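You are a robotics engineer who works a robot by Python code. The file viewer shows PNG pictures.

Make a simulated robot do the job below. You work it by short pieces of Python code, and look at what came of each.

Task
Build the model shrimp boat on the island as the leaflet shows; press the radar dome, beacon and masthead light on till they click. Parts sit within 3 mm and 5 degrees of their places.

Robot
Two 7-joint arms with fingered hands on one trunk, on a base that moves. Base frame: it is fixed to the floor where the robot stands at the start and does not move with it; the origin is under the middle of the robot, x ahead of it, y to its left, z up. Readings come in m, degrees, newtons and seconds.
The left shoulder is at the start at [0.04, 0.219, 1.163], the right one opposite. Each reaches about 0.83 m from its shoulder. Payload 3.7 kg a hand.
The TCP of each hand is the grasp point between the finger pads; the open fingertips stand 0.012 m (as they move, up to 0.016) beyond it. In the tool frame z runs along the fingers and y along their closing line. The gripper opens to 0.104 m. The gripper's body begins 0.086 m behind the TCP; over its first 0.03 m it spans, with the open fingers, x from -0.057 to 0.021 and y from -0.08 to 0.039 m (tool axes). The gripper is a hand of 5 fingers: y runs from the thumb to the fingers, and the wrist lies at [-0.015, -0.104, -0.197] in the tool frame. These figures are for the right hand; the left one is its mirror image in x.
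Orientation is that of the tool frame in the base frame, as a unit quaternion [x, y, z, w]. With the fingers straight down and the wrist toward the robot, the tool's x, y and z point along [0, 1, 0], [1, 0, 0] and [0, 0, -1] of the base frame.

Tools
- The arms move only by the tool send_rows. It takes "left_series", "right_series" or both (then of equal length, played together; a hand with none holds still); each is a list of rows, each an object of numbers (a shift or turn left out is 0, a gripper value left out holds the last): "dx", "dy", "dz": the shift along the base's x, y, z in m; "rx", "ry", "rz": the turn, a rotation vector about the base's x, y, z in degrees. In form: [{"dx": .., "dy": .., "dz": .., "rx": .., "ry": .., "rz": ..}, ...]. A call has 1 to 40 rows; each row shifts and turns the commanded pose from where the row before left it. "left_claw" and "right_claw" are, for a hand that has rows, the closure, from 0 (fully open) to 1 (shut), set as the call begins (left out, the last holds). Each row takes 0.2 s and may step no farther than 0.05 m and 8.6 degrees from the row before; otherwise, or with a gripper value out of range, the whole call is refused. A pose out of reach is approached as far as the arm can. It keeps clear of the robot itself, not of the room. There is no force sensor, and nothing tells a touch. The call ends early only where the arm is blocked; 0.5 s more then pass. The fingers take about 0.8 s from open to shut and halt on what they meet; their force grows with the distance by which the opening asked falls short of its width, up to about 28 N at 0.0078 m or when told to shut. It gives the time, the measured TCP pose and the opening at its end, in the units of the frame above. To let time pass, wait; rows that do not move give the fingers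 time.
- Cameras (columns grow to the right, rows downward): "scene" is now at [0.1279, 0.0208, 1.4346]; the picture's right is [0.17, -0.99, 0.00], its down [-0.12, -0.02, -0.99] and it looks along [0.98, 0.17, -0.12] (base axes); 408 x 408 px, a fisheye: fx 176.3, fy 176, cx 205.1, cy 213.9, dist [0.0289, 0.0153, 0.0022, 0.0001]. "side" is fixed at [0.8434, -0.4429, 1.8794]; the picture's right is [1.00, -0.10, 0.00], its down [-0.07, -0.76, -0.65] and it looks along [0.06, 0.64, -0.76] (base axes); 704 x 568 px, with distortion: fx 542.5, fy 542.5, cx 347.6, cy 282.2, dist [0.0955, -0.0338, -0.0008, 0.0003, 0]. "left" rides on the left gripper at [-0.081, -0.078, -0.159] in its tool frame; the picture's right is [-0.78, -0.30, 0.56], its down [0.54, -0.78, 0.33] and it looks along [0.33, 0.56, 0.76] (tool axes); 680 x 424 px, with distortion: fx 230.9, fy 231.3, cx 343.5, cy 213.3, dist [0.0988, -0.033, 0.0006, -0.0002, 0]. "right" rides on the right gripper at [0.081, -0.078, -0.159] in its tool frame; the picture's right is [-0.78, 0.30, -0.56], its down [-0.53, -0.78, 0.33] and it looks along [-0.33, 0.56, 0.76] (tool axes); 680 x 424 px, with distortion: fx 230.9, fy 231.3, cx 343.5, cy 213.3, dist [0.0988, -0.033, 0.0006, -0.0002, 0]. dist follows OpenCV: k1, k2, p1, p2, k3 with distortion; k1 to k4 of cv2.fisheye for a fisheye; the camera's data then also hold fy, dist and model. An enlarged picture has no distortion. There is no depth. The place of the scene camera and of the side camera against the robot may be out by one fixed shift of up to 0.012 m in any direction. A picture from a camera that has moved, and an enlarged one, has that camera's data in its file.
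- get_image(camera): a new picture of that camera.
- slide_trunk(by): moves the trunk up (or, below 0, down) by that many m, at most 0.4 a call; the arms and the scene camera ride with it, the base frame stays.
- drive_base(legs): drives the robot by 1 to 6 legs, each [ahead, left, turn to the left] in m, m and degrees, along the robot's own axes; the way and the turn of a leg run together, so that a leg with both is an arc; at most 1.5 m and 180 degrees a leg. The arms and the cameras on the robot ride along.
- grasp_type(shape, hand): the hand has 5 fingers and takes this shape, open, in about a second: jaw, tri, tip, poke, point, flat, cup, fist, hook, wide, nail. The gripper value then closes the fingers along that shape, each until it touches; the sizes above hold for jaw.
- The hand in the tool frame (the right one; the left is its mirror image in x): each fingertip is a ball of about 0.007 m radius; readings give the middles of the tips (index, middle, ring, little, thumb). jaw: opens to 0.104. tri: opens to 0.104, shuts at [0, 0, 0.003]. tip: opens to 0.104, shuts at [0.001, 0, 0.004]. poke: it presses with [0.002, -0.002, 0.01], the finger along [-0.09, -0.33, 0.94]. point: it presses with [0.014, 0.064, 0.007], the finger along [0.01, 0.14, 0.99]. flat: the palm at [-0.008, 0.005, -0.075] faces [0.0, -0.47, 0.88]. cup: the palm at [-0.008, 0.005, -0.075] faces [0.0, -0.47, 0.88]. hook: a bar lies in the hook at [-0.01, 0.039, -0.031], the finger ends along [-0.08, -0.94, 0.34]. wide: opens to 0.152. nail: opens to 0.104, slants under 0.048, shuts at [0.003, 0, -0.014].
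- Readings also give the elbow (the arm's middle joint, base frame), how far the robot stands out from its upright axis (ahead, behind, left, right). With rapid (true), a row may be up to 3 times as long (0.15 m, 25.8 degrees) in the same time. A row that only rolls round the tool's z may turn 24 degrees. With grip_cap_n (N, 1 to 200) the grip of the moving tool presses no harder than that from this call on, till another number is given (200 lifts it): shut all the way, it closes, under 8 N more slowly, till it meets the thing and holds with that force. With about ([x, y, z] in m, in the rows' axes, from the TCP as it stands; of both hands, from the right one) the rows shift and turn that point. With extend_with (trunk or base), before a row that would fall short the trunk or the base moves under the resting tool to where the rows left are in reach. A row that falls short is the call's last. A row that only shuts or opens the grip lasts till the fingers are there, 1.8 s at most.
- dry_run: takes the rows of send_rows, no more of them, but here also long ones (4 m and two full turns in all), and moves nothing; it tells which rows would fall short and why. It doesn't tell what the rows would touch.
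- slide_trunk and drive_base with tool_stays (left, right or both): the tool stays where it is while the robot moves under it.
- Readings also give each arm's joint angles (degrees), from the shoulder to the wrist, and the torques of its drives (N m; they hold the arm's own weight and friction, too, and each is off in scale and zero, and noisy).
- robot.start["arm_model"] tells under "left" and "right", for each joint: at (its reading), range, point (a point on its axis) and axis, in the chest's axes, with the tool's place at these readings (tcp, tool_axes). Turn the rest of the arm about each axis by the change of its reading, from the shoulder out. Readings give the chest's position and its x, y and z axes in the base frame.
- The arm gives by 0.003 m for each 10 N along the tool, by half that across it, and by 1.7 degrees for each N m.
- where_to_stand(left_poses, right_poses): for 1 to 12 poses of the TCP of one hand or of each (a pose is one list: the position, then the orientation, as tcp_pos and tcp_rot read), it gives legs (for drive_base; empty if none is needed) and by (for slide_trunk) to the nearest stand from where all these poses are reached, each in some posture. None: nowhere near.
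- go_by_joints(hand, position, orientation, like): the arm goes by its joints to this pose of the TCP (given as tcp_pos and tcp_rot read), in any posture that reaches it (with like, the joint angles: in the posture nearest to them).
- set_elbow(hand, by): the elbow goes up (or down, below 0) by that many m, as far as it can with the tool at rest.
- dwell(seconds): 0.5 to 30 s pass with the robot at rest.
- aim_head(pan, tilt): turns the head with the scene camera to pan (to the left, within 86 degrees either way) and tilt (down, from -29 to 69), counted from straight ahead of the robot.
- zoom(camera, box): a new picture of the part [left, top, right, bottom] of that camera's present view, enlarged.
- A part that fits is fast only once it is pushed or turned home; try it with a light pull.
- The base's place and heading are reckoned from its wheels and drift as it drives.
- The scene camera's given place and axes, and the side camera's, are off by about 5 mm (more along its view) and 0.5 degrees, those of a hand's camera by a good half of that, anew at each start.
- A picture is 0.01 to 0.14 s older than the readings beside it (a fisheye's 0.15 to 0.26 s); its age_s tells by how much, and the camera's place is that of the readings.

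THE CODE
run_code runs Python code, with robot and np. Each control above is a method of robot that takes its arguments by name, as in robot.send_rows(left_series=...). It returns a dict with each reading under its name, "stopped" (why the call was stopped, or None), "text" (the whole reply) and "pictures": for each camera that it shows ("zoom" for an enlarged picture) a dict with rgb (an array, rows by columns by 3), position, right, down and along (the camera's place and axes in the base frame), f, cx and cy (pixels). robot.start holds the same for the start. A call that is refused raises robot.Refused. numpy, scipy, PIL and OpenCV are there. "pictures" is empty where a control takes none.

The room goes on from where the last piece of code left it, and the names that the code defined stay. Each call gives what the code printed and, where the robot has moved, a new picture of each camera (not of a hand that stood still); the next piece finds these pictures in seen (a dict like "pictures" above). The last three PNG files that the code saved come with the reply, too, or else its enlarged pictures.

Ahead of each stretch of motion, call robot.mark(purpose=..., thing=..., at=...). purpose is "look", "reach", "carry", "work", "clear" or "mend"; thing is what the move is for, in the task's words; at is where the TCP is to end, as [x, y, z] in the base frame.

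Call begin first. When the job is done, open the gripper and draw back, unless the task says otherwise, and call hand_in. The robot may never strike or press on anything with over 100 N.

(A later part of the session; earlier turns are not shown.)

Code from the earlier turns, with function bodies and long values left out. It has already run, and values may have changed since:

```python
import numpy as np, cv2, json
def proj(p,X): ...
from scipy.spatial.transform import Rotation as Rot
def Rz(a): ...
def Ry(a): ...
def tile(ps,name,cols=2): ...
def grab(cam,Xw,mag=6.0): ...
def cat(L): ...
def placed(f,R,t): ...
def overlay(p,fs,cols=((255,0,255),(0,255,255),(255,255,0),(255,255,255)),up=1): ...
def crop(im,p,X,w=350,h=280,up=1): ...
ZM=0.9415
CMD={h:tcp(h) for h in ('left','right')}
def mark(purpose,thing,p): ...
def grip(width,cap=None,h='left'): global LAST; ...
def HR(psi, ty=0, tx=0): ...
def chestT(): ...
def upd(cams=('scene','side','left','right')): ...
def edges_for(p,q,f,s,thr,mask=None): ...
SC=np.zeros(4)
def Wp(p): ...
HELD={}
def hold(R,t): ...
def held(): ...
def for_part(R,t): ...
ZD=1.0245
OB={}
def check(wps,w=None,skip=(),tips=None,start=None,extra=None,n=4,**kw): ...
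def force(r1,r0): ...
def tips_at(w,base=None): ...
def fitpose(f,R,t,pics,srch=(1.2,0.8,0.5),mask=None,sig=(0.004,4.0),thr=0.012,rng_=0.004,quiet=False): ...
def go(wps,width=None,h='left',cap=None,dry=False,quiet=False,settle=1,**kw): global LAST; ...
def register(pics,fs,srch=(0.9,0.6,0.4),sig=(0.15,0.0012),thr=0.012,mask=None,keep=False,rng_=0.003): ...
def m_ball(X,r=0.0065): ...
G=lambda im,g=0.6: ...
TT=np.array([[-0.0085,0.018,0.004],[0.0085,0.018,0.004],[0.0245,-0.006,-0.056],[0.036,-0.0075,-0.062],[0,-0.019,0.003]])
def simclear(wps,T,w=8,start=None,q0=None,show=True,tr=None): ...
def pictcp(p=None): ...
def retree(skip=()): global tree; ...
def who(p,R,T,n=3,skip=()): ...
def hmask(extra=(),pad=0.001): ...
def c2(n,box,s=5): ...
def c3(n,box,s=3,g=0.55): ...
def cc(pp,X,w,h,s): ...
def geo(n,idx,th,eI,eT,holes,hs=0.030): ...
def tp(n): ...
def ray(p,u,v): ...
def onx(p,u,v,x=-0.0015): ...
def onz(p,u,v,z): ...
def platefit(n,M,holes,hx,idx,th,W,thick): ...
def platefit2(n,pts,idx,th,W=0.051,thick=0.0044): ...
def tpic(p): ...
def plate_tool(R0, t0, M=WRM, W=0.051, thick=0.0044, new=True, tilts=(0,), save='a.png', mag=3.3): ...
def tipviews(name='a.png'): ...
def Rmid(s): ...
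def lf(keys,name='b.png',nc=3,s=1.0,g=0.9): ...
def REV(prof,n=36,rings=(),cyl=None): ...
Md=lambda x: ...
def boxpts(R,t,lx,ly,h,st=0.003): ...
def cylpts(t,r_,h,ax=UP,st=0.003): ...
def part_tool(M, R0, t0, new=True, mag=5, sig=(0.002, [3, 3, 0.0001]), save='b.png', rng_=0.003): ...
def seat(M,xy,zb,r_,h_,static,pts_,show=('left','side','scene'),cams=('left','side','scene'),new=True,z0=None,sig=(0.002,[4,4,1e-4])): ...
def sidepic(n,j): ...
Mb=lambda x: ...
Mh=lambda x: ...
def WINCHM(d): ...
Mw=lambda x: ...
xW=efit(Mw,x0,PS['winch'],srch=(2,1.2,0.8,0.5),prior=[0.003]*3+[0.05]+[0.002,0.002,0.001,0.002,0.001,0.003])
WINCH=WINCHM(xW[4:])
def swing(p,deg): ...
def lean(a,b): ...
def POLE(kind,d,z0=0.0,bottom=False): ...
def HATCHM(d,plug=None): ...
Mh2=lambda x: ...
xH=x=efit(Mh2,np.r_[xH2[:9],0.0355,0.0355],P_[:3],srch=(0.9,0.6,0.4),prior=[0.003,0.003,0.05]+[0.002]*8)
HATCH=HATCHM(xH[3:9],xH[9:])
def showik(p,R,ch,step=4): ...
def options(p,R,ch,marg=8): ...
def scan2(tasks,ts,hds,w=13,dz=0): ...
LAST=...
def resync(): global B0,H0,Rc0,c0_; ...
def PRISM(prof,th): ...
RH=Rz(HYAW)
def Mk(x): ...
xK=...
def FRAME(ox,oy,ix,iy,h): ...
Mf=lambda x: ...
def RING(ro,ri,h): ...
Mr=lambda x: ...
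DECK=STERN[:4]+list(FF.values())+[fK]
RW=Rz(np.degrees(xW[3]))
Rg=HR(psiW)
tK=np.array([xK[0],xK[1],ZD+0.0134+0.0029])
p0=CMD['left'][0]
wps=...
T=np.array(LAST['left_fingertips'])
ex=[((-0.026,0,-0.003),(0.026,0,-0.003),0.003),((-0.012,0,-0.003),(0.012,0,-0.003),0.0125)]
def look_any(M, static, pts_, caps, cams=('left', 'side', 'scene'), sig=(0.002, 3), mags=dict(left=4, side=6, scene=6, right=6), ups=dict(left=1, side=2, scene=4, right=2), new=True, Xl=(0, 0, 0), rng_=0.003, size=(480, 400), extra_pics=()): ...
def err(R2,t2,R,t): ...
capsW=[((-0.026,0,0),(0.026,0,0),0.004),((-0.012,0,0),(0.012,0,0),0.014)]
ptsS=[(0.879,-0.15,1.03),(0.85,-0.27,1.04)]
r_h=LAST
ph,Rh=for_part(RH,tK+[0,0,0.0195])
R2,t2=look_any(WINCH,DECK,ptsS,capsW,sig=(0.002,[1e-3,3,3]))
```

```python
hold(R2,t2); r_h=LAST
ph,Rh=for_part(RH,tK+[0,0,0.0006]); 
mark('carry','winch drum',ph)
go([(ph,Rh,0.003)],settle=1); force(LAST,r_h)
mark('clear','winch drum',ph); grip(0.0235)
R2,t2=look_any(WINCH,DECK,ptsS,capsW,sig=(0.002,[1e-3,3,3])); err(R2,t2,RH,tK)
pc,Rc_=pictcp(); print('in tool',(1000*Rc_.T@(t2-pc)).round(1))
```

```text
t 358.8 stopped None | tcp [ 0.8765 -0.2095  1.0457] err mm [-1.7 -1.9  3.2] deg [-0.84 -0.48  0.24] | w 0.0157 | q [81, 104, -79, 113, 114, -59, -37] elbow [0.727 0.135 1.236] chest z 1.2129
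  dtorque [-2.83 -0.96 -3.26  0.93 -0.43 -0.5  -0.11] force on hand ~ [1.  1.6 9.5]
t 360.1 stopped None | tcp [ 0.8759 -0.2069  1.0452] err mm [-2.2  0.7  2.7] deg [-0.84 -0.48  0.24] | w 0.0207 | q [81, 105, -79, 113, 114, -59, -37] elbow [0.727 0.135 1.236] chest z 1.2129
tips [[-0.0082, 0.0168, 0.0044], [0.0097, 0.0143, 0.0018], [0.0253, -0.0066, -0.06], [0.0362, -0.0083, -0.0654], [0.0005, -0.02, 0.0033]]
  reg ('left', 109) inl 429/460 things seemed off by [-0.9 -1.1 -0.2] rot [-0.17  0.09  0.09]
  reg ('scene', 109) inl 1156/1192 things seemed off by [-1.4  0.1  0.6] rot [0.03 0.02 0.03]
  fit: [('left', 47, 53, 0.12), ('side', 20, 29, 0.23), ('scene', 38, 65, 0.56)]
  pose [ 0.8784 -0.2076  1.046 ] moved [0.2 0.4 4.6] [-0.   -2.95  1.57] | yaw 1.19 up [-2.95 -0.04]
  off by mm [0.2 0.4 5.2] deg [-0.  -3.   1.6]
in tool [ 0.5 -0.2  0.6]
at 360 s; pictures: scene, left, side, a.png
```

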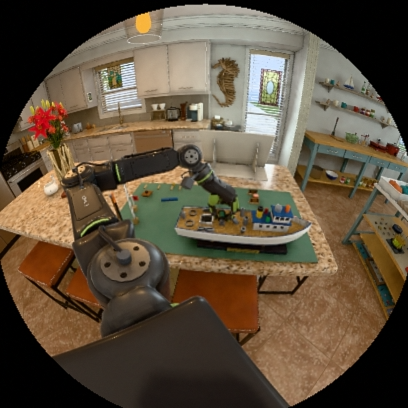

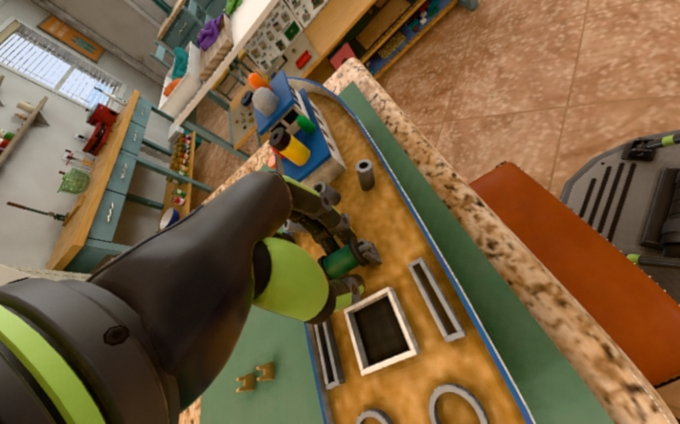

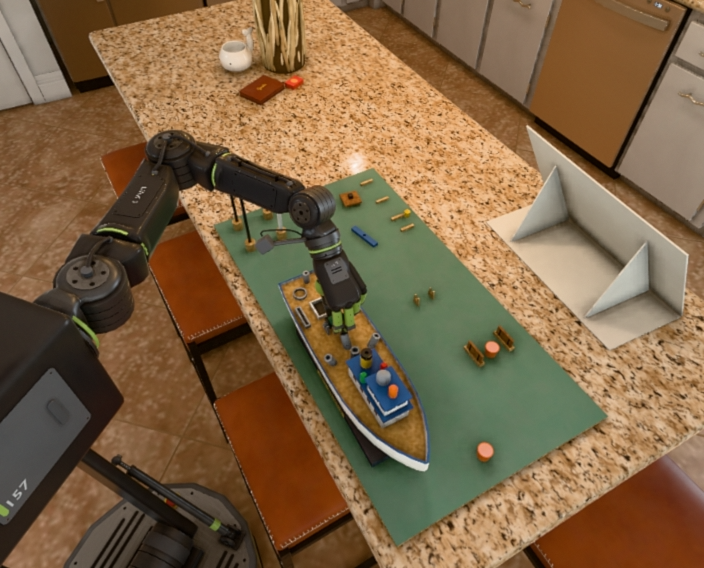

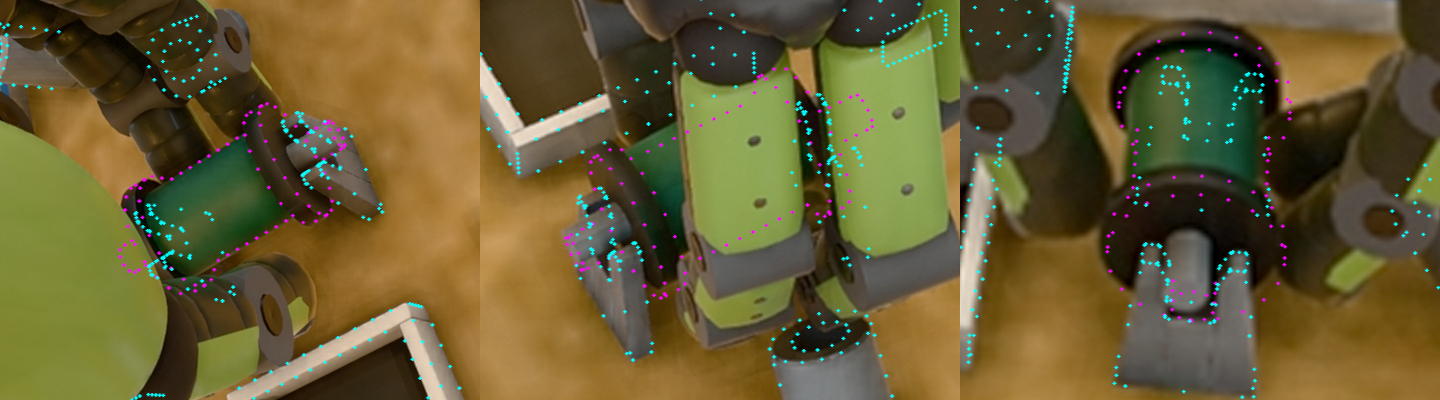

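```python
best=[]
for ty in (0,-4,-8):
    hold(RH@Ry(ty),tK+[0,0,0.004])
    R2,t2=look_any(WINCH,DECK,ptsS,capsW,sig=(0.002,[1e-3,3,3]),new=False); err(R2,t2,RH,tK)
    print('axle at brackets',[(1000*(t2+R2@[s*0.019,0,0]-tK)).round(1).tolist() for s in (-1,1)])
X=tK+[0,-0.012,0.006]; ps=[grab(c,X,6) for c in ('left','side','scene')]
tile([G(crop(overlay(p,[],up=u),p,X,730,460,u),0.6) for p,u in zip(ps,(1,3,6))],'b.png',2)
```

```text
reg ('left', 109) inl 419/445 things seemed off by [-0.9 -1.1 -0.1] rot [-0.15  0.1   0.08]
  reg ('scene', 109) inl 1169/1198 things seemed off by [-1.   0.2  0.4] rot [0.03 0.01 0.05]
  fit: [('left', 55, 59, 0.08), ('side', 31, 38, 0.18), ('scene', 65, 79, 0.21)]
  pose [ 0.878  -0.2063  1.0484] moved [-0.2  1.7  3.6] [ 0.   -5.09  2.82] | yaw 2.45 up [-5.08 -0.13]
  off by mm [-0.2  1.7  7.6] deg [ 0.  -5.1  2.8]
axle at brackets [[-19.2, 0.9, 5.9], [18.7, 2.5, 9.3]]
  reg ('left', 109) inl 413/444 things seemed off by [-0.9 -1.1 -0.1] rot [-0.16  0.1   0.07]
  reg ('scene', 109) inl 1163/1191 things seemed off by [-1.   0.2  0.4] rot [0.04 0.01 0.05]
  fit: [('left', 56, 60, 0.08), ('side', 34, 42, 0.16), ('scene', 68, 83, 0.24)]
  pose [ 0.878  -0.2063  1.0484] moved [-0.2  1.7  3.6] [-0.   -1.37  2.92] | yaw 2.55 up [-5.36 -0.21]
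  off by mm [-0.2  1.7  7.6] deg [ 0.1 -5.4  2.9]
axle at brackets [[-19.1, 0.9, 5.9], [18.7, 2.6, 9.4]]
  reg ('left', 109) inl 417/445 things seemed off by [-0.9 -1.1 -0.1] rot [-0.16  0.09  0.09]
  reg ('scene', 109) inl 1166/1192 things seemed off by [-1.   0.2  0.3] rot [0.03 0.   0.05]
  fit: [('left', 54, 59, 0.09), ('side', 34, 39, 0.13), ('scene', 67, 83, 0.26)]
  pose [ 0.878  -0.2063  1.0484] moved [-0.2  1.7  3.6] [-0.    2.56  2.91] | yaw 2.53 up [-5.42 -0.29]
  off by mm [-0.2  1.7  7.6] deg [ 0.2 -5.4  2.9]
axle at brackets [[-19.1, 0.9, 5.8], [18.7, 2.5, 9.4]]
at 360 s; pictures: a.png, b.png
```

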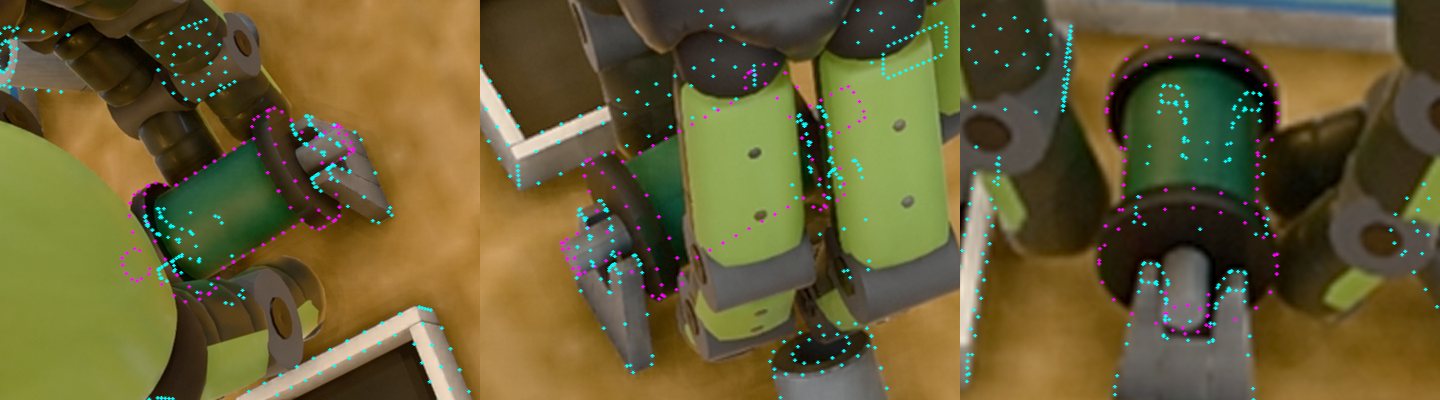

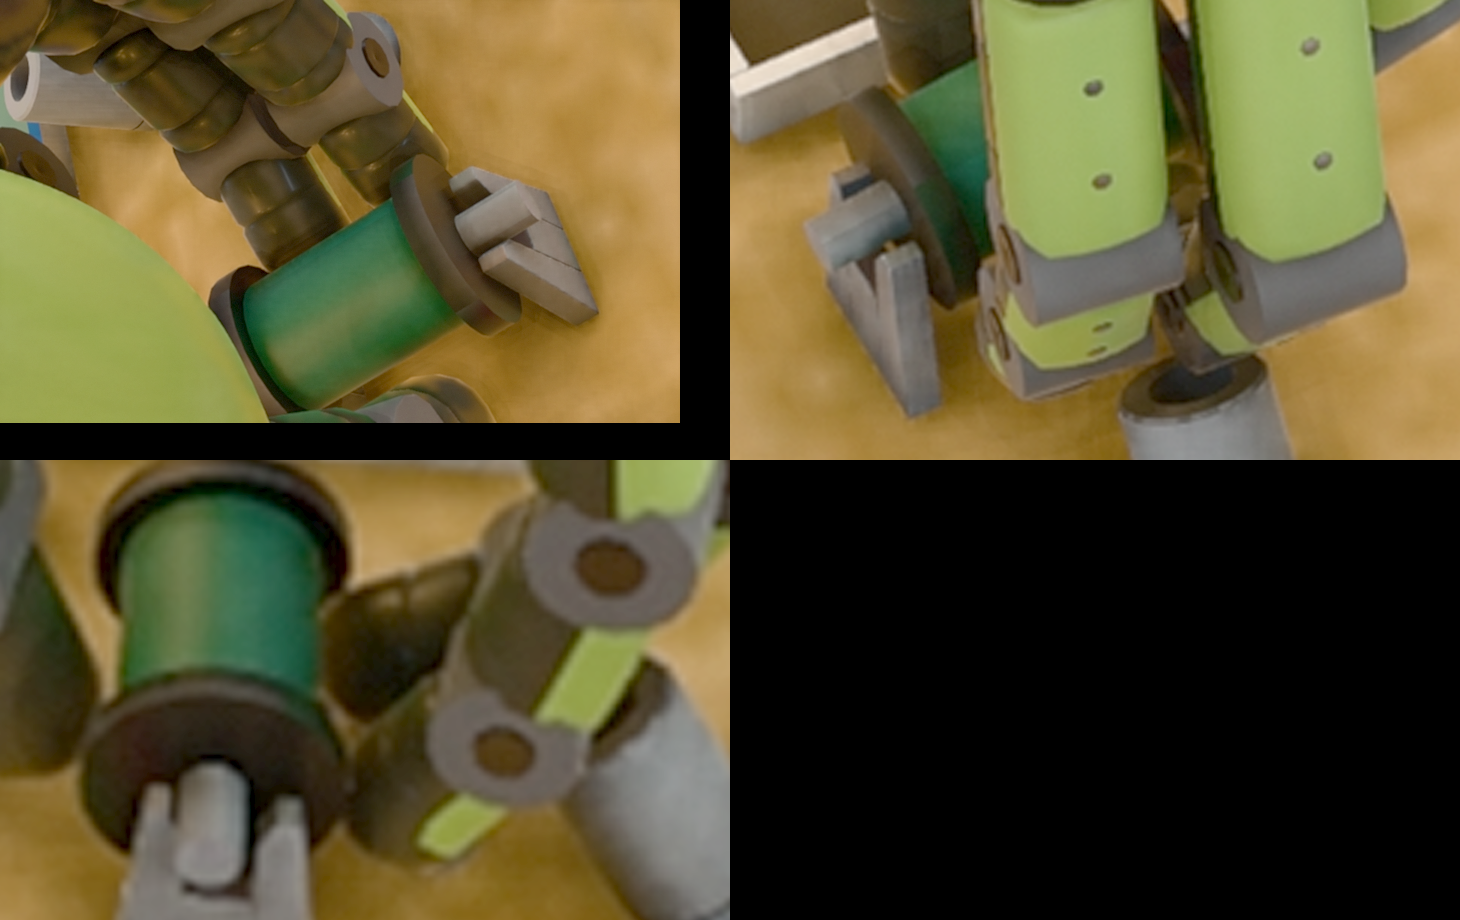

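```python
p0,Rh=CMD['left']; pe=p0+[0,-0.0012,0.0085]
mark('mend','winch drum',pe)
go([(p0+[0,0,0.005],Rh,0.002),(pe,Rh,0.0015)],settle=2); print(LAST['left_fingertips']); force(LAST,r_h)
hold(RH,tK+[0,0,0.002])
R2,t2=look_any(WINCH,DECK,ptsS,capsW,sig=(0.002,[1e-3,3,3]),rng_=0.005); err(R2,t2,RH,tK)
print('axle at brackets',[(1000*(t2+R2@[s*0.019,0,0]-tK)).round(1).tolist() for s in (-1,1)])
```

```text
t 362.6 stopped None | tcp [ 0.878  -0.2108  1.0498] err mm [-0.2 -2.  -1.2] deg [-0.21 -0.1   0.23] | w 0.0225 | q [81, 104, -78, 113, 114, -60, -36] elbow [0.729 0.131 1.236] chest z 1.213
[[-0.0082, 0.0168, 0.0044], [0.0084, 0.018, 0.0029], [0.0253, -0.0066, -0.06], [0.0362, -0.0083, -0.0654], [0.0005, -0.02, 0.0033]]
  dtorque [-0.88 -1.09 -0.66  0.3  -0.05 -0.21 -0.05] force on hand ~ [0.1 2.2 3.3]
  reg ('left', 110) inl 445/462 things seemed off by [-0.8 -1.  -0.1] rot [-0.06  0.09  0.01]
  reg ('scene', 110) inl 1208/1261 things seemed off by [-1.5 -0.4  0.6] rot [0.08 0.04 0.02]
  fit: [('left', 60, 61, 0.07), ('side', 41, 45, 0.11), ('scene', 70, 75, 0.15)]
  pose [ 0.8781 -0.208   1.041 ] moved [-0.1 -0.1 -1.8] [-0.    0.24  0.02] | yaw -0.36 up [0.24 0.  ]
  off by mm [-0.1 -0.1  0.2] deg [-0.   0.2  0. ]
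axle at brackets [[-19.1, 0.0, 0.2], [18.9, -0.2, 0.1]]
at 363 s; pictures: scene, left, side, a.png
```

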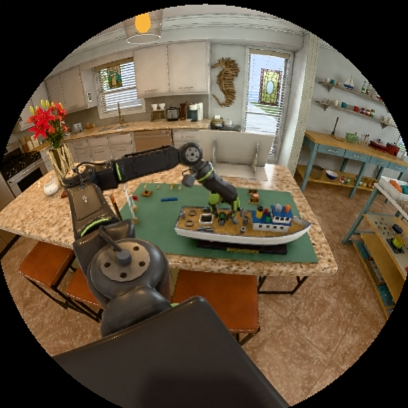

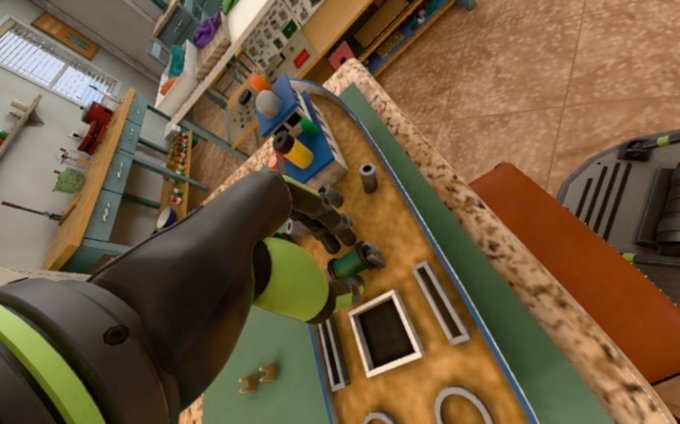

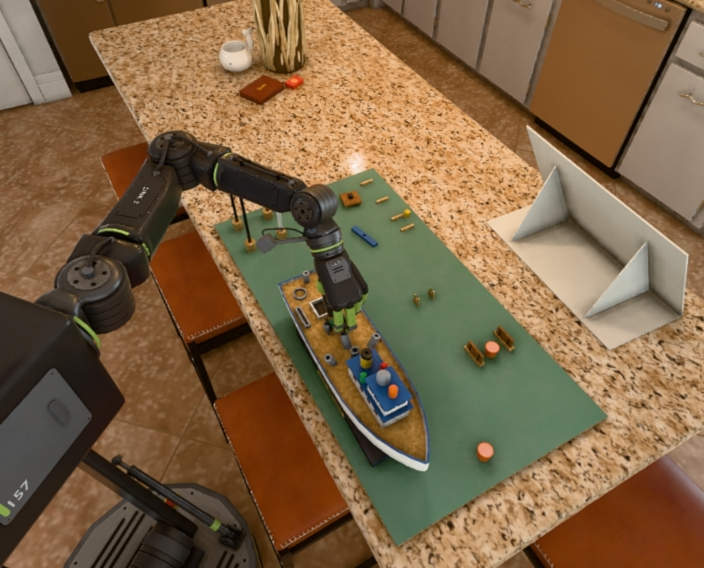

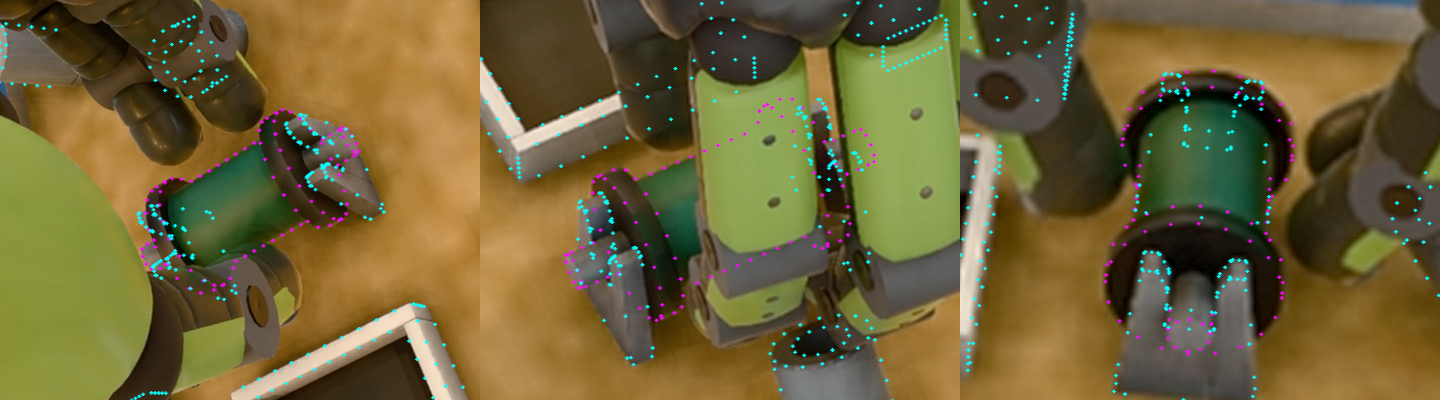

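```python
fwinch=placed(WINCH,R2,t2); OB['winchrest']=np.r_[boxpts(RW,np.array([xW[0]-0.019,xW[1],ZM]),0.004,0.02,0.022),boxpts(RW,np.array([xW[0]+0.019,xW[1],ZM]),0.004,0.02,0.022)]
OB['winch']=cylpts(tK-[0.0164,0,0],0.0121,0.0328,ax=(1,0,0))
yH=np.degrees(xH[2]); tH=np.array([xH[0],xH[1],ZM]); RHt=Rz(yH); print(xH)
retree(('hatch',)); Th=tips_at(0.020,TT)
for ps_ in (yH,yH+90,yH-90):
    pg=tH+[0,0,0.0107+0.0118]; R=HR(ps_); print(round(ps_),who(pg,R,Th,2,skip=('hatch',)),[(int(x[0]),int(x[1]),int(x[2]),x[3].round().astype(int).tolist()) for x in options(pg,R,chestT())][::4])
p0,R0h=CMD['left']
for ps_ in (yH,yH+90):
    Rg=HR(ps_); pg=tH+[0,0,0.0225]-Rg@[0.0002,0.001,0]
    wps=[(p0+[0,0,0.035],R0h,0.012),(np.array([0.98,-0.12,1.11]),HR(-90+(ps_+90)*0.35),0.045),(np.array([1.10,0.10,1.07]),HR(-90+(ps_+90)*0.85),0.045),(pg+[0,0,0.045],Rg,0.03),(pg+[0,0,0.02],Rg,0.012),(pg,Rg,0.008)]
    simclear(wps,Th); go(wps,dry=True)
retree()
```

```text
[ 1.1189  0.1745 -0.1458  0.0449  0.0449  0.0062  0.0107  0.0111  0.0215  0.0353  0.0351]
-8 [(38, 'strip1', 1), (41, 'strip0', 3)] [(-123, 13, -38, [156, 106, -125, 34, 74, -60, -30]), (-111, 20, -29, [146, 104, -127, 34, 85, -57, -29]), (-99, 20, -20, [134, 102, -127, 34, 97, -53, -29]), (-87, 22, -10, [121, 100, -125, 34, 109, -50, -30]), (-75, 27, 0, [103, 98, -119, 34, 122, -46, -32]), (-63, 28, 8, [80, 97, -108, 34, 135, -44, -36]), (-51, 14, 13, [52, 97, -92, 34, 150, -41, -40]), (-3, 16, 21, [-33, 102, -53, 34, -148, -42, -61]), (-114, 31, -32, [-31, 75, 53, 34, 82, -58, -29]), (-102, 23, -22, [-42, 77, 53, 34, 94, -54, -29]), (-90, 10, -12, [-56, 79, 54, 34, 106, -51, -30])]
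82 [(41, 'strip0', 1), (52, 'strip1', 11)] [(-123, 23, 48, [41, 73, -11, 25, 21, -82, 77]), (-111, 23, 47, [44, 75, -26, 25, 32, -81, 80]), (-99, 23, 48, [50, 77, -44, 25, 43, -79, 82]), (-87, 23, 50, [60, 79, -65, 25, 55, -77, 84]), (-75, 23, 53, [73, 80, -90, 25, 66, -74, 85]), (-63, 23, 58, [87, 79, -114, 25, 77, -72, 86]), (-51, 10, 63, [97, 78, -136, 25, 89, -69, 86])]
-98 [(44, 'strip1', 3), (48, 'strip0', 11)] []
23 rows (hand,caps,forearm,table,joint): [(-1, 11, 80, 195, 31), (4, 11, 80, 203, 31), (14, 11, 82, 215, 31), (21, 3, 83, 225, 32), (28, 1, 84, 233, 35), (49, 1, 85, 240, 38), (61, 11, 85, 246, 39), (72, 11, 84, 248, 38), (83, 11, 81, 244, 37), (100, 11, 77, 237, 35), (120, 16, 72, 230, 35), (109, 16, 68, 224, 36), (107, 16, 63, 217, 37), (99, 11, 58, 206, 39), (93, 11, 50, 189, 40), (83, 3, 41, 171, 41), (68, 1, 33, 155, 43), (59, 1, 26, 141, 41), (51, 1, 21, 130, 40), (46, 1, 16, 121, 40), (42, 1, 12, 113, 40), (39, 1, 9, 107, 39), (38, 1, 8, 106, 39)]
  end q [87, 101, -107, 42, 124, -43, -29] elbow [0.739 0.13  1.221] wrist [1.016 0.205 1.161]
23 every row is in reach
32 rows (hand,caps,forearm,table,joint): [(-1, 11, 80, 195, 31), (4, 11, 80, 204, 31), (14, 11, 82, 215, 31), (22, 3, 83, 225, 31), (25, 1, 86, 230, 31), (28, 1, 90, 234, 31), (38, 1, 93, 237, 31), (52, 1, 96, 240, 31), (56, 11, 98, 243, 32), (60, 11, 100, 246, 32), (65, 11, 102, 249, 33), (70, 11, 102, 250, 34), (74, 11, 103, 247, 35), (78, 11, 102, 244, 34), (84, 11, 100, 240, 34), (94, 11, 98, 236, 35), (106, 11, 94, 233, 35), (122, 11, 90, 229, 36), (123, 1, 86, 226, 37), (119, 1, 81, 222, 35), (115, 3, 76, 218, 32), (112, 11, 70, 215, 30), (104, 11, 64, 207, 28), (93, 11, 57, 191, 28), (86, 11, 51, 173, 28), (76, 1, 50, 156, 29), (61, 1, 51, 142, 31), (53, 1, 49, 130, 33), (48, 1, 48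, 121, 33), (44, 1, 46, 113, 32), (42, 1, 45, 107, 32), (42, 1, 44, 106, 32)]
  end q [61, 83, -71, 34, 59, -78, 89] elbow [0.798 0.055 1.202] wrist [1.089 0.073 1.161]
33 every row is in reach
at 363 s; pictures: scene, side
```

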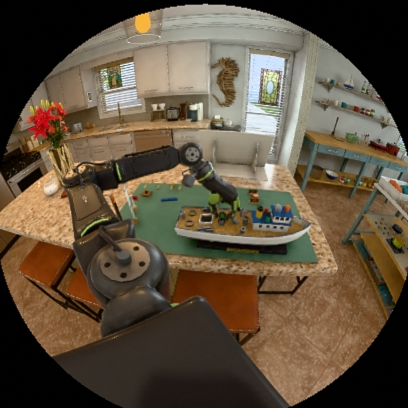

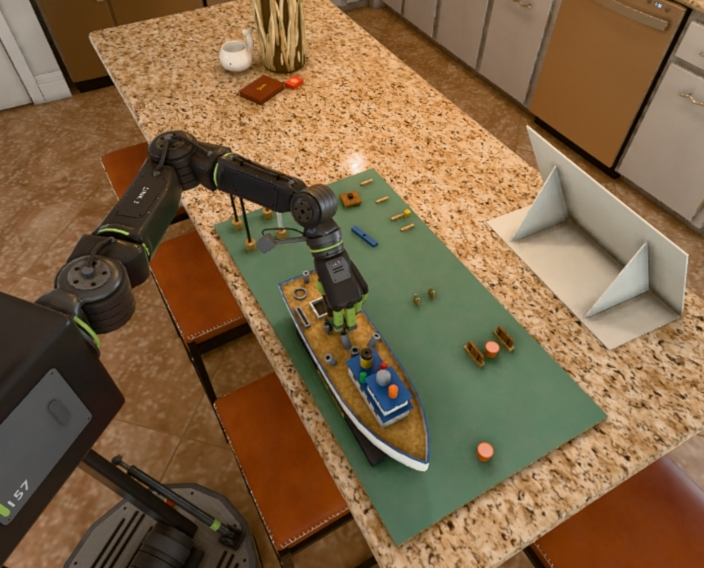

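```python
ps_=yH+90; Rg=HR(ps_); pg=tH+[0,0,0.0225]-Rg@[0.0002,0.001,0]
wps=[(p0+[0,0,0.03],R0h,0.012),(np.array([0.98,-0.12,1.11]),HR(-90+(ps_+90)*0.35),0.045),(np.array([1.10,0.10,1.07]),HR(-90+(ps_+90)*0.85),0.045),(pg+[0,0,0.045],Rg,0.03),(pg+[0,0,0.018],Rg,0.012)]
print([(int(x[0]),int(x[1]),int(x[2]),x[3].round().astype(int).tolist()) for x in options(np.array([0.8786,-0.1568,1.049]),HR(0),chestT(),3)][::4])
mark('reach','hatch cover',pg); go(wps,settle=2,w=8.3); print(LAST['left_fingertips'])
upd(); pc,Rc_=pictcp()
R2,t2=part_tool(HATCH,Rc_.T@RHt,Rc_.T@(tH-pc),new=False,sig=([0.002,0.002,0.001],[0.5,0.5,2]),mag=3.5)
print('map',pc+Rc_@t2,'hand-cmd',pc-CMD['left'][0],R2.round(3))
```

```text
[(-117, 5, 56, [153, 115, -133, 138, 49, -107, 67]), (-105, 5, 56, [128, 108, -116, 138, 54, -98, 75]), (-93, 5, 81, [92, 106, -86, 138, 57, -89, 81]), (-81, 5, 121, [58, 109, -59, 138, 60, -79, 87]), (-123, 3, 60, [-19, 62, 42, 138, 46, -112, 63]), (-111, 5, 54, [-38, 69, 54, 138, 51, -103, 71])]
t 369.5 stopped None | tcp [1.1179 0.1712 0.9796] err mm [-1.  -2.3 -2.4] deg [-0.02 -0.08 -0.06] | w 0.023 | q [65, 83, -72, 32, 57, -79, 86] elbow [0.8   0.043 1.207] chest z 1.2165
[[-0.0087, 0.0185, 0.0039], [0.0088, 0.0195, 0.004], [0.0267, -0.0072, -0.0547], [0.0364, -0.0085, -0.0622], [0.0005, -0.02, 0.0033]]
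  fit: [('left', 75, 76, 0.1)]
  pose [0.0017 0.0021 0.0389] moved [ 2.9 -0.9 -0.6] [-0.34 -0.03 -0.16] | yaw 179.80 up [ 0.07 -0.22]
  tips in part frame mm [[10.4, 16.2, 35.0], [-6.9, 17.2, 34.9], [1.2, -21.7, 35.7]]
map [1.1159 0.174  0.9421] hand-cmd [-0.0017 -0.0019 -0.0011] [[-1.     0.004  0.001]
 [ 0.004  1.    -0.004]
 [-0.001 -0.004 -1.   ]]
at 369 s; pictures: scene, left, side, b.png
```

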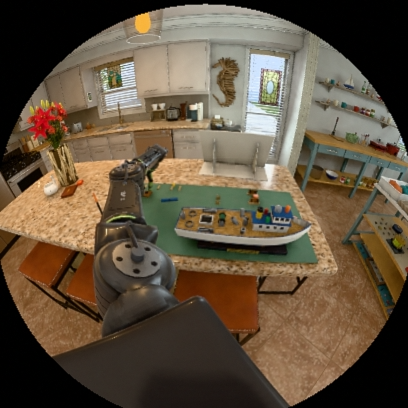

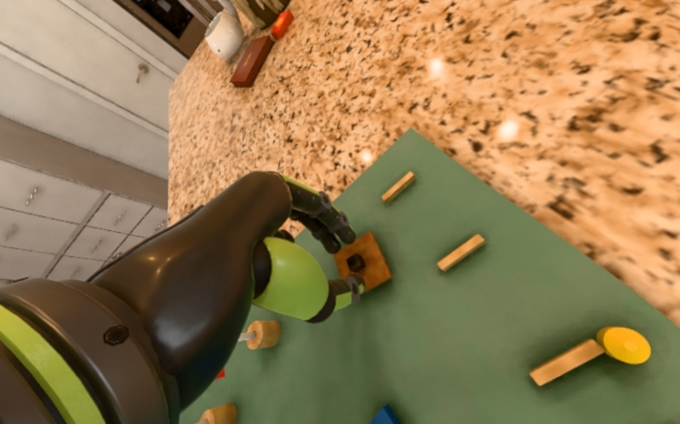

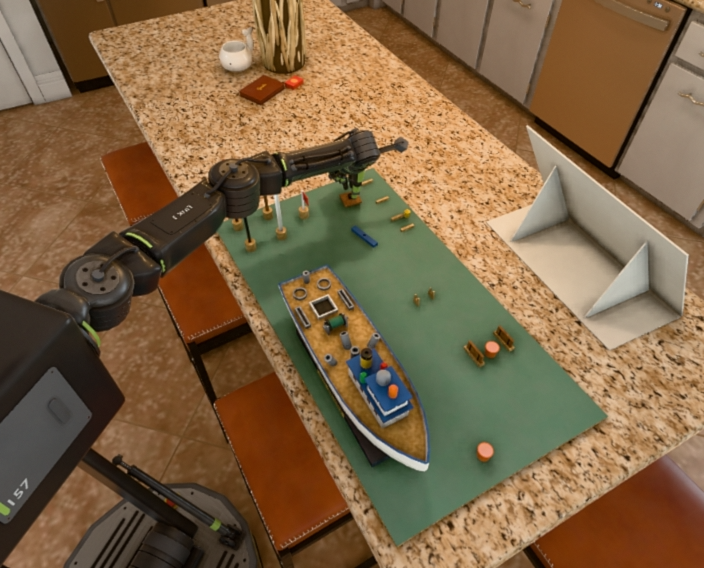

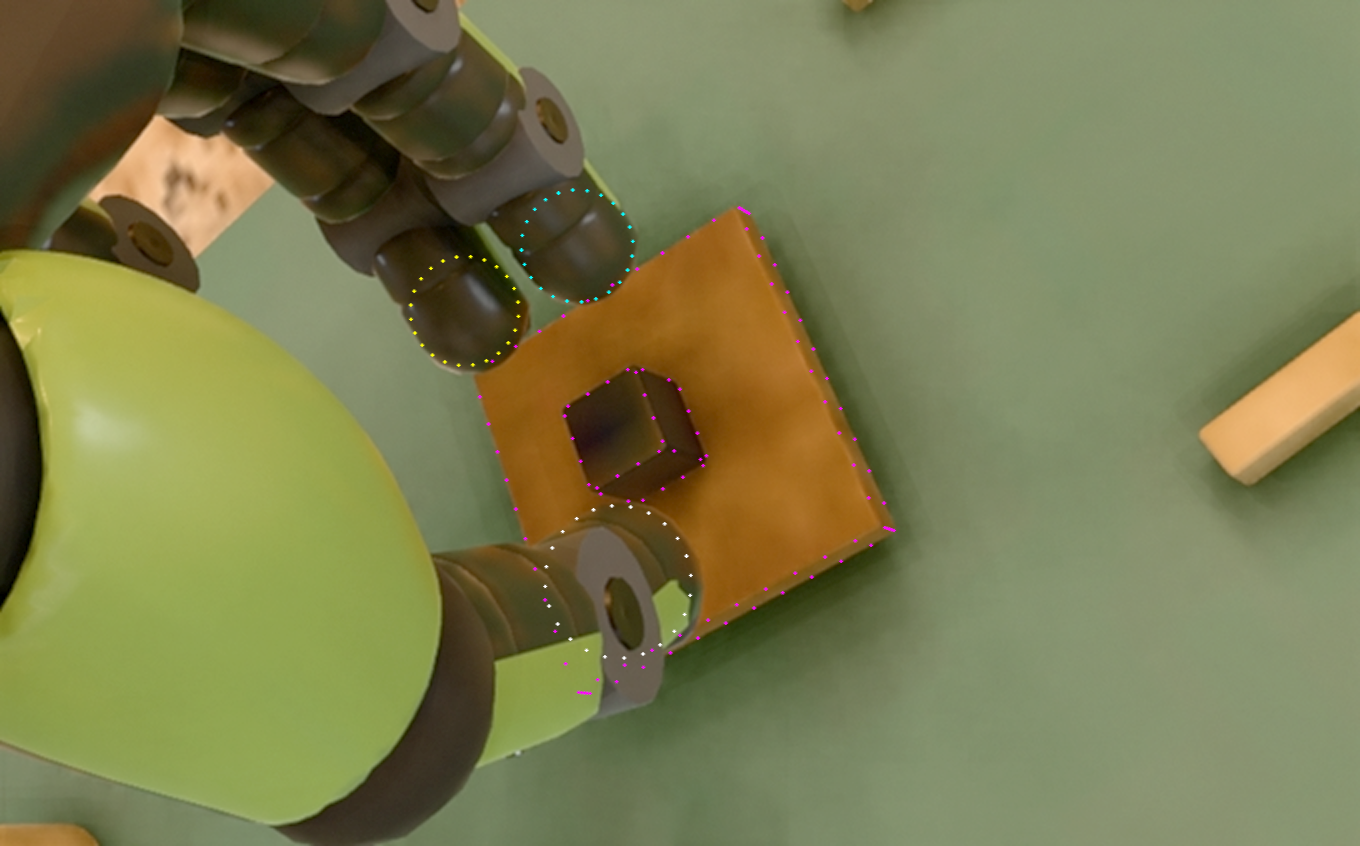

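```python
pg=CMD['left'][0]+Rg@np.array([0.0016,0.0012,0.0166]); r_h=LAST
go([(pg,Rg,0.006)],settle=1); force(LAST,r_h); grip(0.002,cap=4)
R2,t2=part_tool(HATCH,R2,np.array([0.0001,0.0009,0.0223]),sig=([0.002,0.002,0.001],[1,1,3]),mag=3.5)
```

```text
t 370.9 stopped None | tcp [1.1159 0.1736 0.9642] err mm [-1.6 -1.2 -1.2] deg [-0.06 -0.3  -0.06] | w 0.0226 | q [62, 83, -72, 32, 60, -77, 87] elbow [0.802 0.047 1.2  ] chest z 1.2165
  dtorque [-1.47  1.44 -0.53 -0.02  0.37 -0.19  0.  ] force on hand ~ [ 1.9 -1.9  1.6]
t 371.6 stopped None | tcp [1.1143 0.1723 0.9662] err mm [-3.2 -2.5  0.8] deg [-0.15 -0.17 -0.06] | w 0.0102 | q [62, 83, -72, 32, 60, -77, 87] elbow [0.802 0.047 1.2  ] chest z 1.2165
tips [[-0.0088, 0.0127, 0.0036], [0.0091, 0.0123, 0.0036], [0.0267, -0.0072, -0.0547], [0.0364, -0.0085, -0.0622], [-0.0003, -0.0132, 0.0028]]
  fit: [('left', 61, 68, 0.09)]
  pose [-0.0011  0.0008  0.0235] moved [-1.2 -0.1  1.2] [ 0.38  1.04 -0.11] | yaw 179.69 up [-0.97  0.16]
  tips in part frame mm [[7.3, 11.6, 20.1], [-10.3, 11.3, 19.8], [-1.2, -13.8, 20.7]]
at 372 s; pictures: scene, left, side, b.png
```

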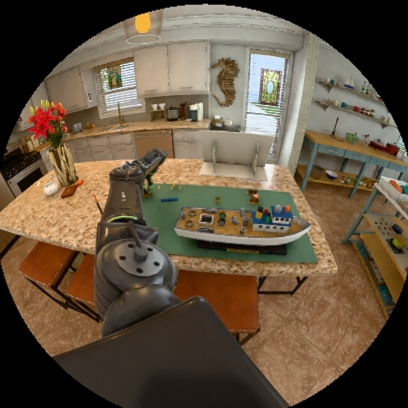

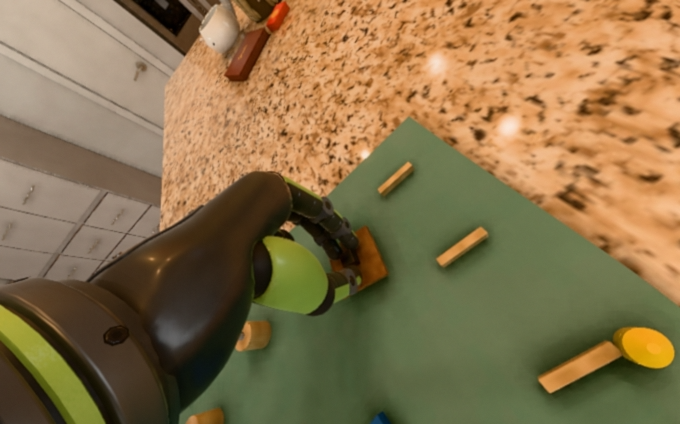

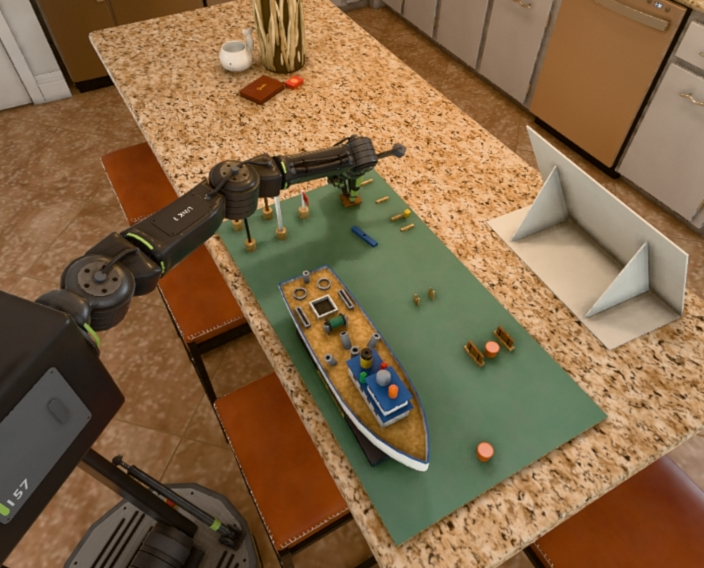

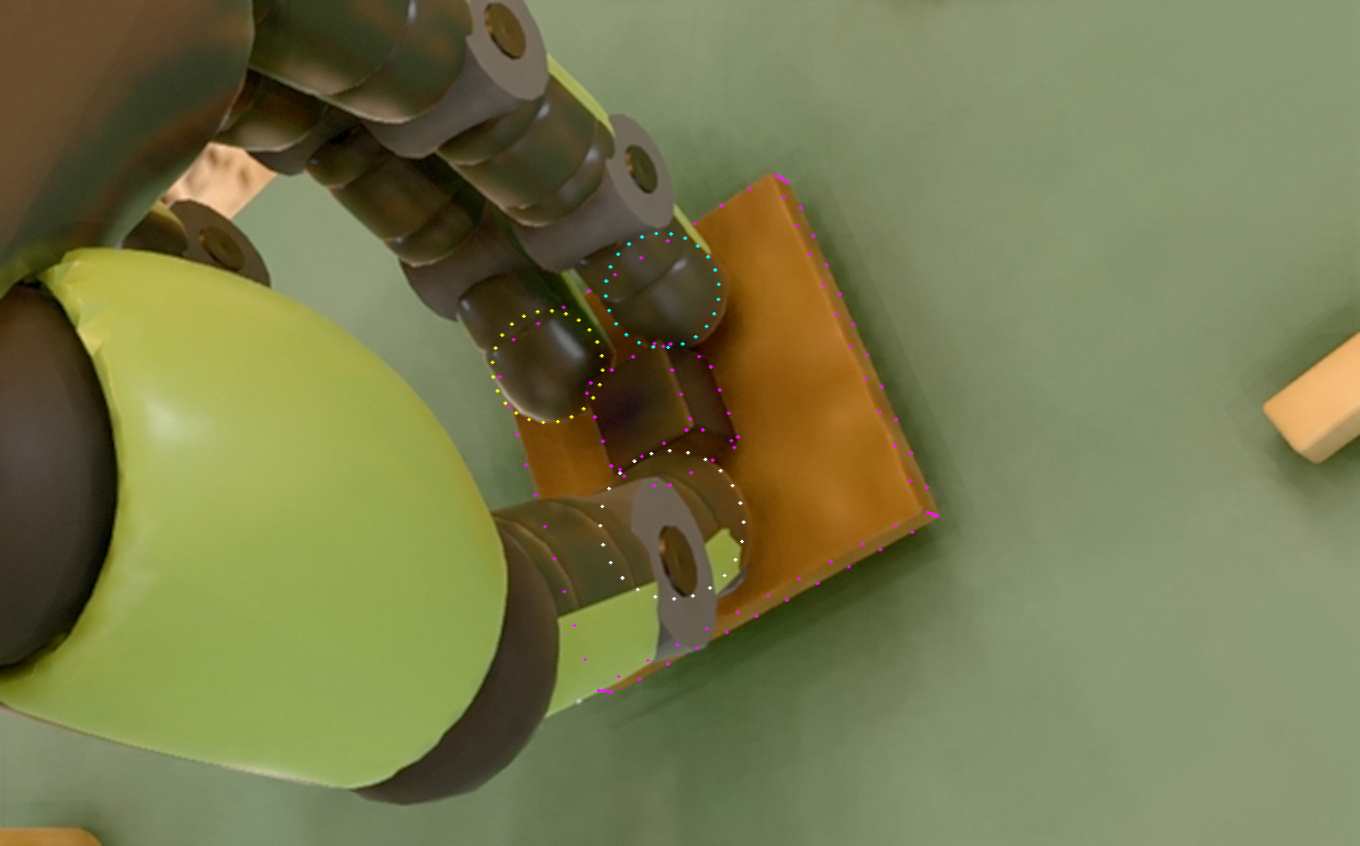

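```python
p0=CMD['left'][0]
mark('carry','hatch cover',p0+[0,0,0.012])
go([(p0+[0,0,0.0005],Rg,0.0003),(p0+[0,0,0.012],Rg,0.004)],settle=1); print(LAST['left_fingertips'])
R2,t2=part_tool(HATCH,R2,t2,sig=([0.002,0.002,0.002],[4,4,4]),mag=3.5)
```

```text
t 373.3 stopped None | tcp [1.1158 0.1727 0.9754] err mm [-1.8 -2.2 -2. ] deg [-0.13 -0.06 -0.06] | w 0.008 | q [63, 83, -72, 33, 58, -79, 87] elbow [0.797 0.05  1.209] chest z 1.2165
[[-0.009, 0.0104, 0.0038], [0.0077, 0.0097, 0.0027], [0.0248, -0.0065, -0.0613], [0.0378, -0.006, -0.0666], [0.0008, -0.0104, 0.0024]]
  fit: [('left', 23, 34, 0.13)]
  pose [-0.005   0.0014  0.0191] moved [-4.   0.6 -4.4] [-3.5  -0.64  3.07] | yaw -177.28 up [-0.24 -3.37]
  tips in part frame mm [[3.3, 9.9, 14.8], [-13.1, 8.5, 15.9], [-5.4, -10.9, 17.4]]
at 373 s; pictures: scene, left, side, b.png
```

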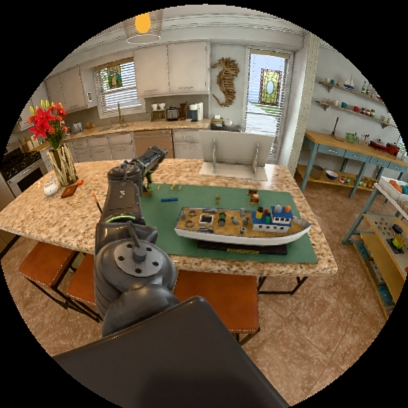

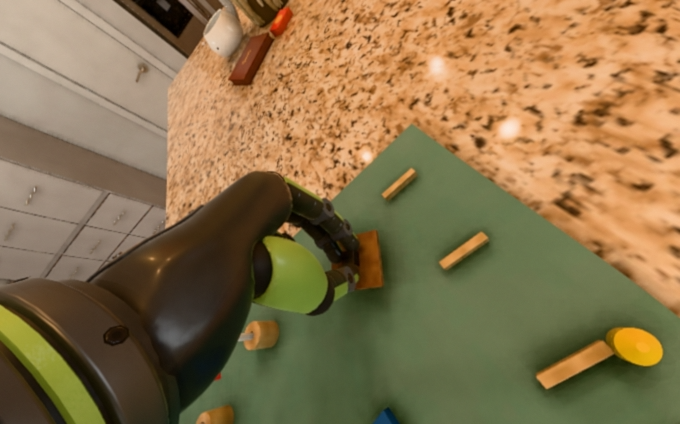

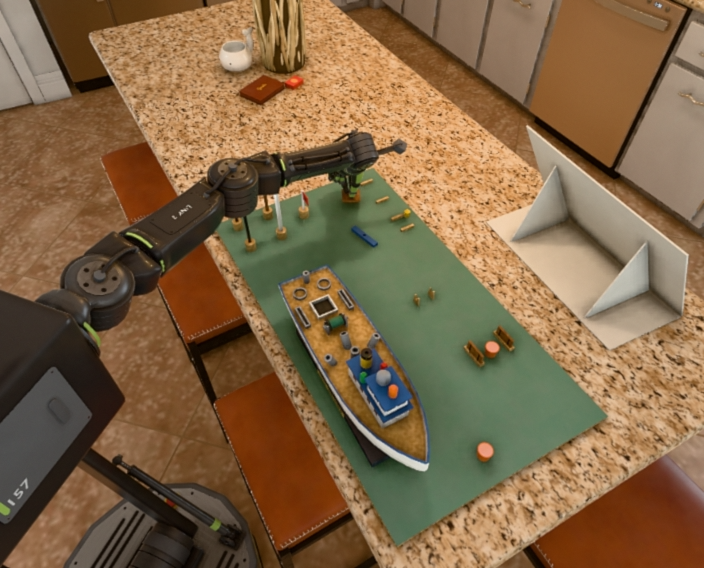

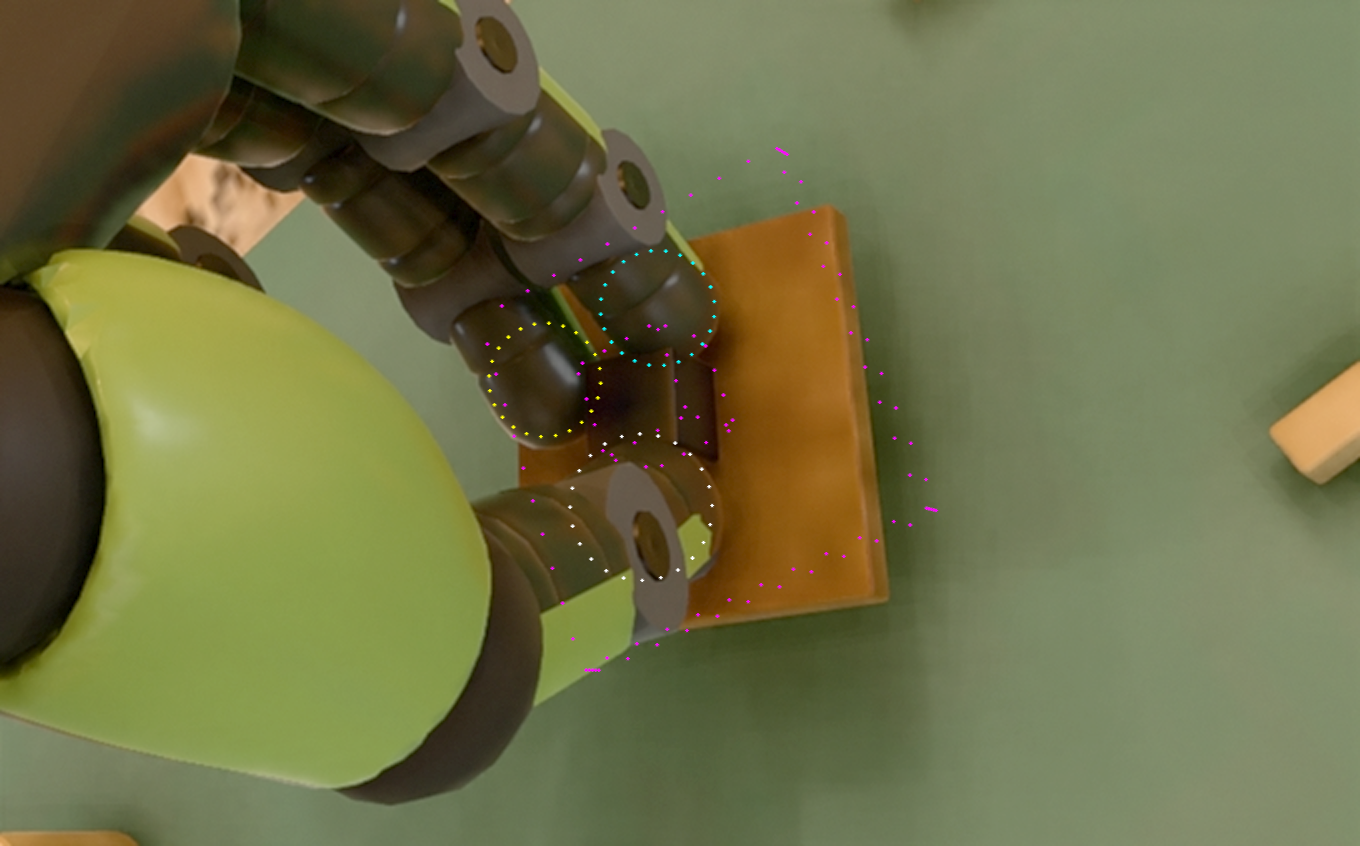

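```python
def part_tool_multi(M,R0,t0,rots,new=True,mag=3.5,sig=(0.002,4),rng_=0.003,save='b.png',piv=(0,0,0.003)):
    if new: upd()
    pc,Rc_=pictcp(); p0=grab('left',pc+Rc_@t0-0.008*Rc_[:,2],mag); p=tpic(p0); hm=hmask(); q0=Wp(p0); mask=lambda pp,q,P,uv: hm(p0,q0,P@Rc_.T+pc,uv); best=None
    for rv in rots:
        D=Rot.from_rotvec(np.radians(rv)).as_matrix(); R,t=fitpose(M,D@R0,np.array(piv)+D@(t0-np.array(piv)),[p],mask=mask,sig=sig,rng_=rng_,quiet=True)
        E=edges_for(p,Wp(p),placed(M,R,t),0.4,0.012,mask); sc=0 if E is None or not len(E[0]) else (np.abs(((np.atleast_2d(proj(Wp(p),E[0]))-E[1])*E[2]).sum(1))<0.8).sum()
        if best is None or sc>best[0]: best=(sc,R,t)
    sc,R,t=best; Tt=np.array(LAST['left_fingertips'])*(1+SC[0]); print('  score',sc,'t',(1000*t).round(1),'turned',np.degrees(Rot.from_matrix(R@R0.T).as_rotvec()).round(1),'tips in part',[(1000*R.T@(P-t)).round(1).tolist() for P in Tt[[0,1,4]]])
    if save: tile([G(overlay(p,[placed(M,R,t),m_ball(Tt[0],0.0066),m_ball(Tt[1],0.0066),m_ball(Tt[4],0.0078)],up=2),0.7)],save,1)
    return R,t
RH0=np.diag([-1.,1,-1])
R2,t2=part_tool_multi(HATCH,RH0,np.array([0,0,0.0235]),[(0,0,a_) for a_ in (-30,-24,-18,-12,12,18,24,30)])
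```

```text
score 50 t [-0.8  0.9 23.1] turned [-0.2  4.8 17.8] tips in part [[3.2, 11.2, 19.8], [-12.3, 5.5, 19.5], [0.2, -11.3, 20.7]]
at 373 s; pictures: b.png
```

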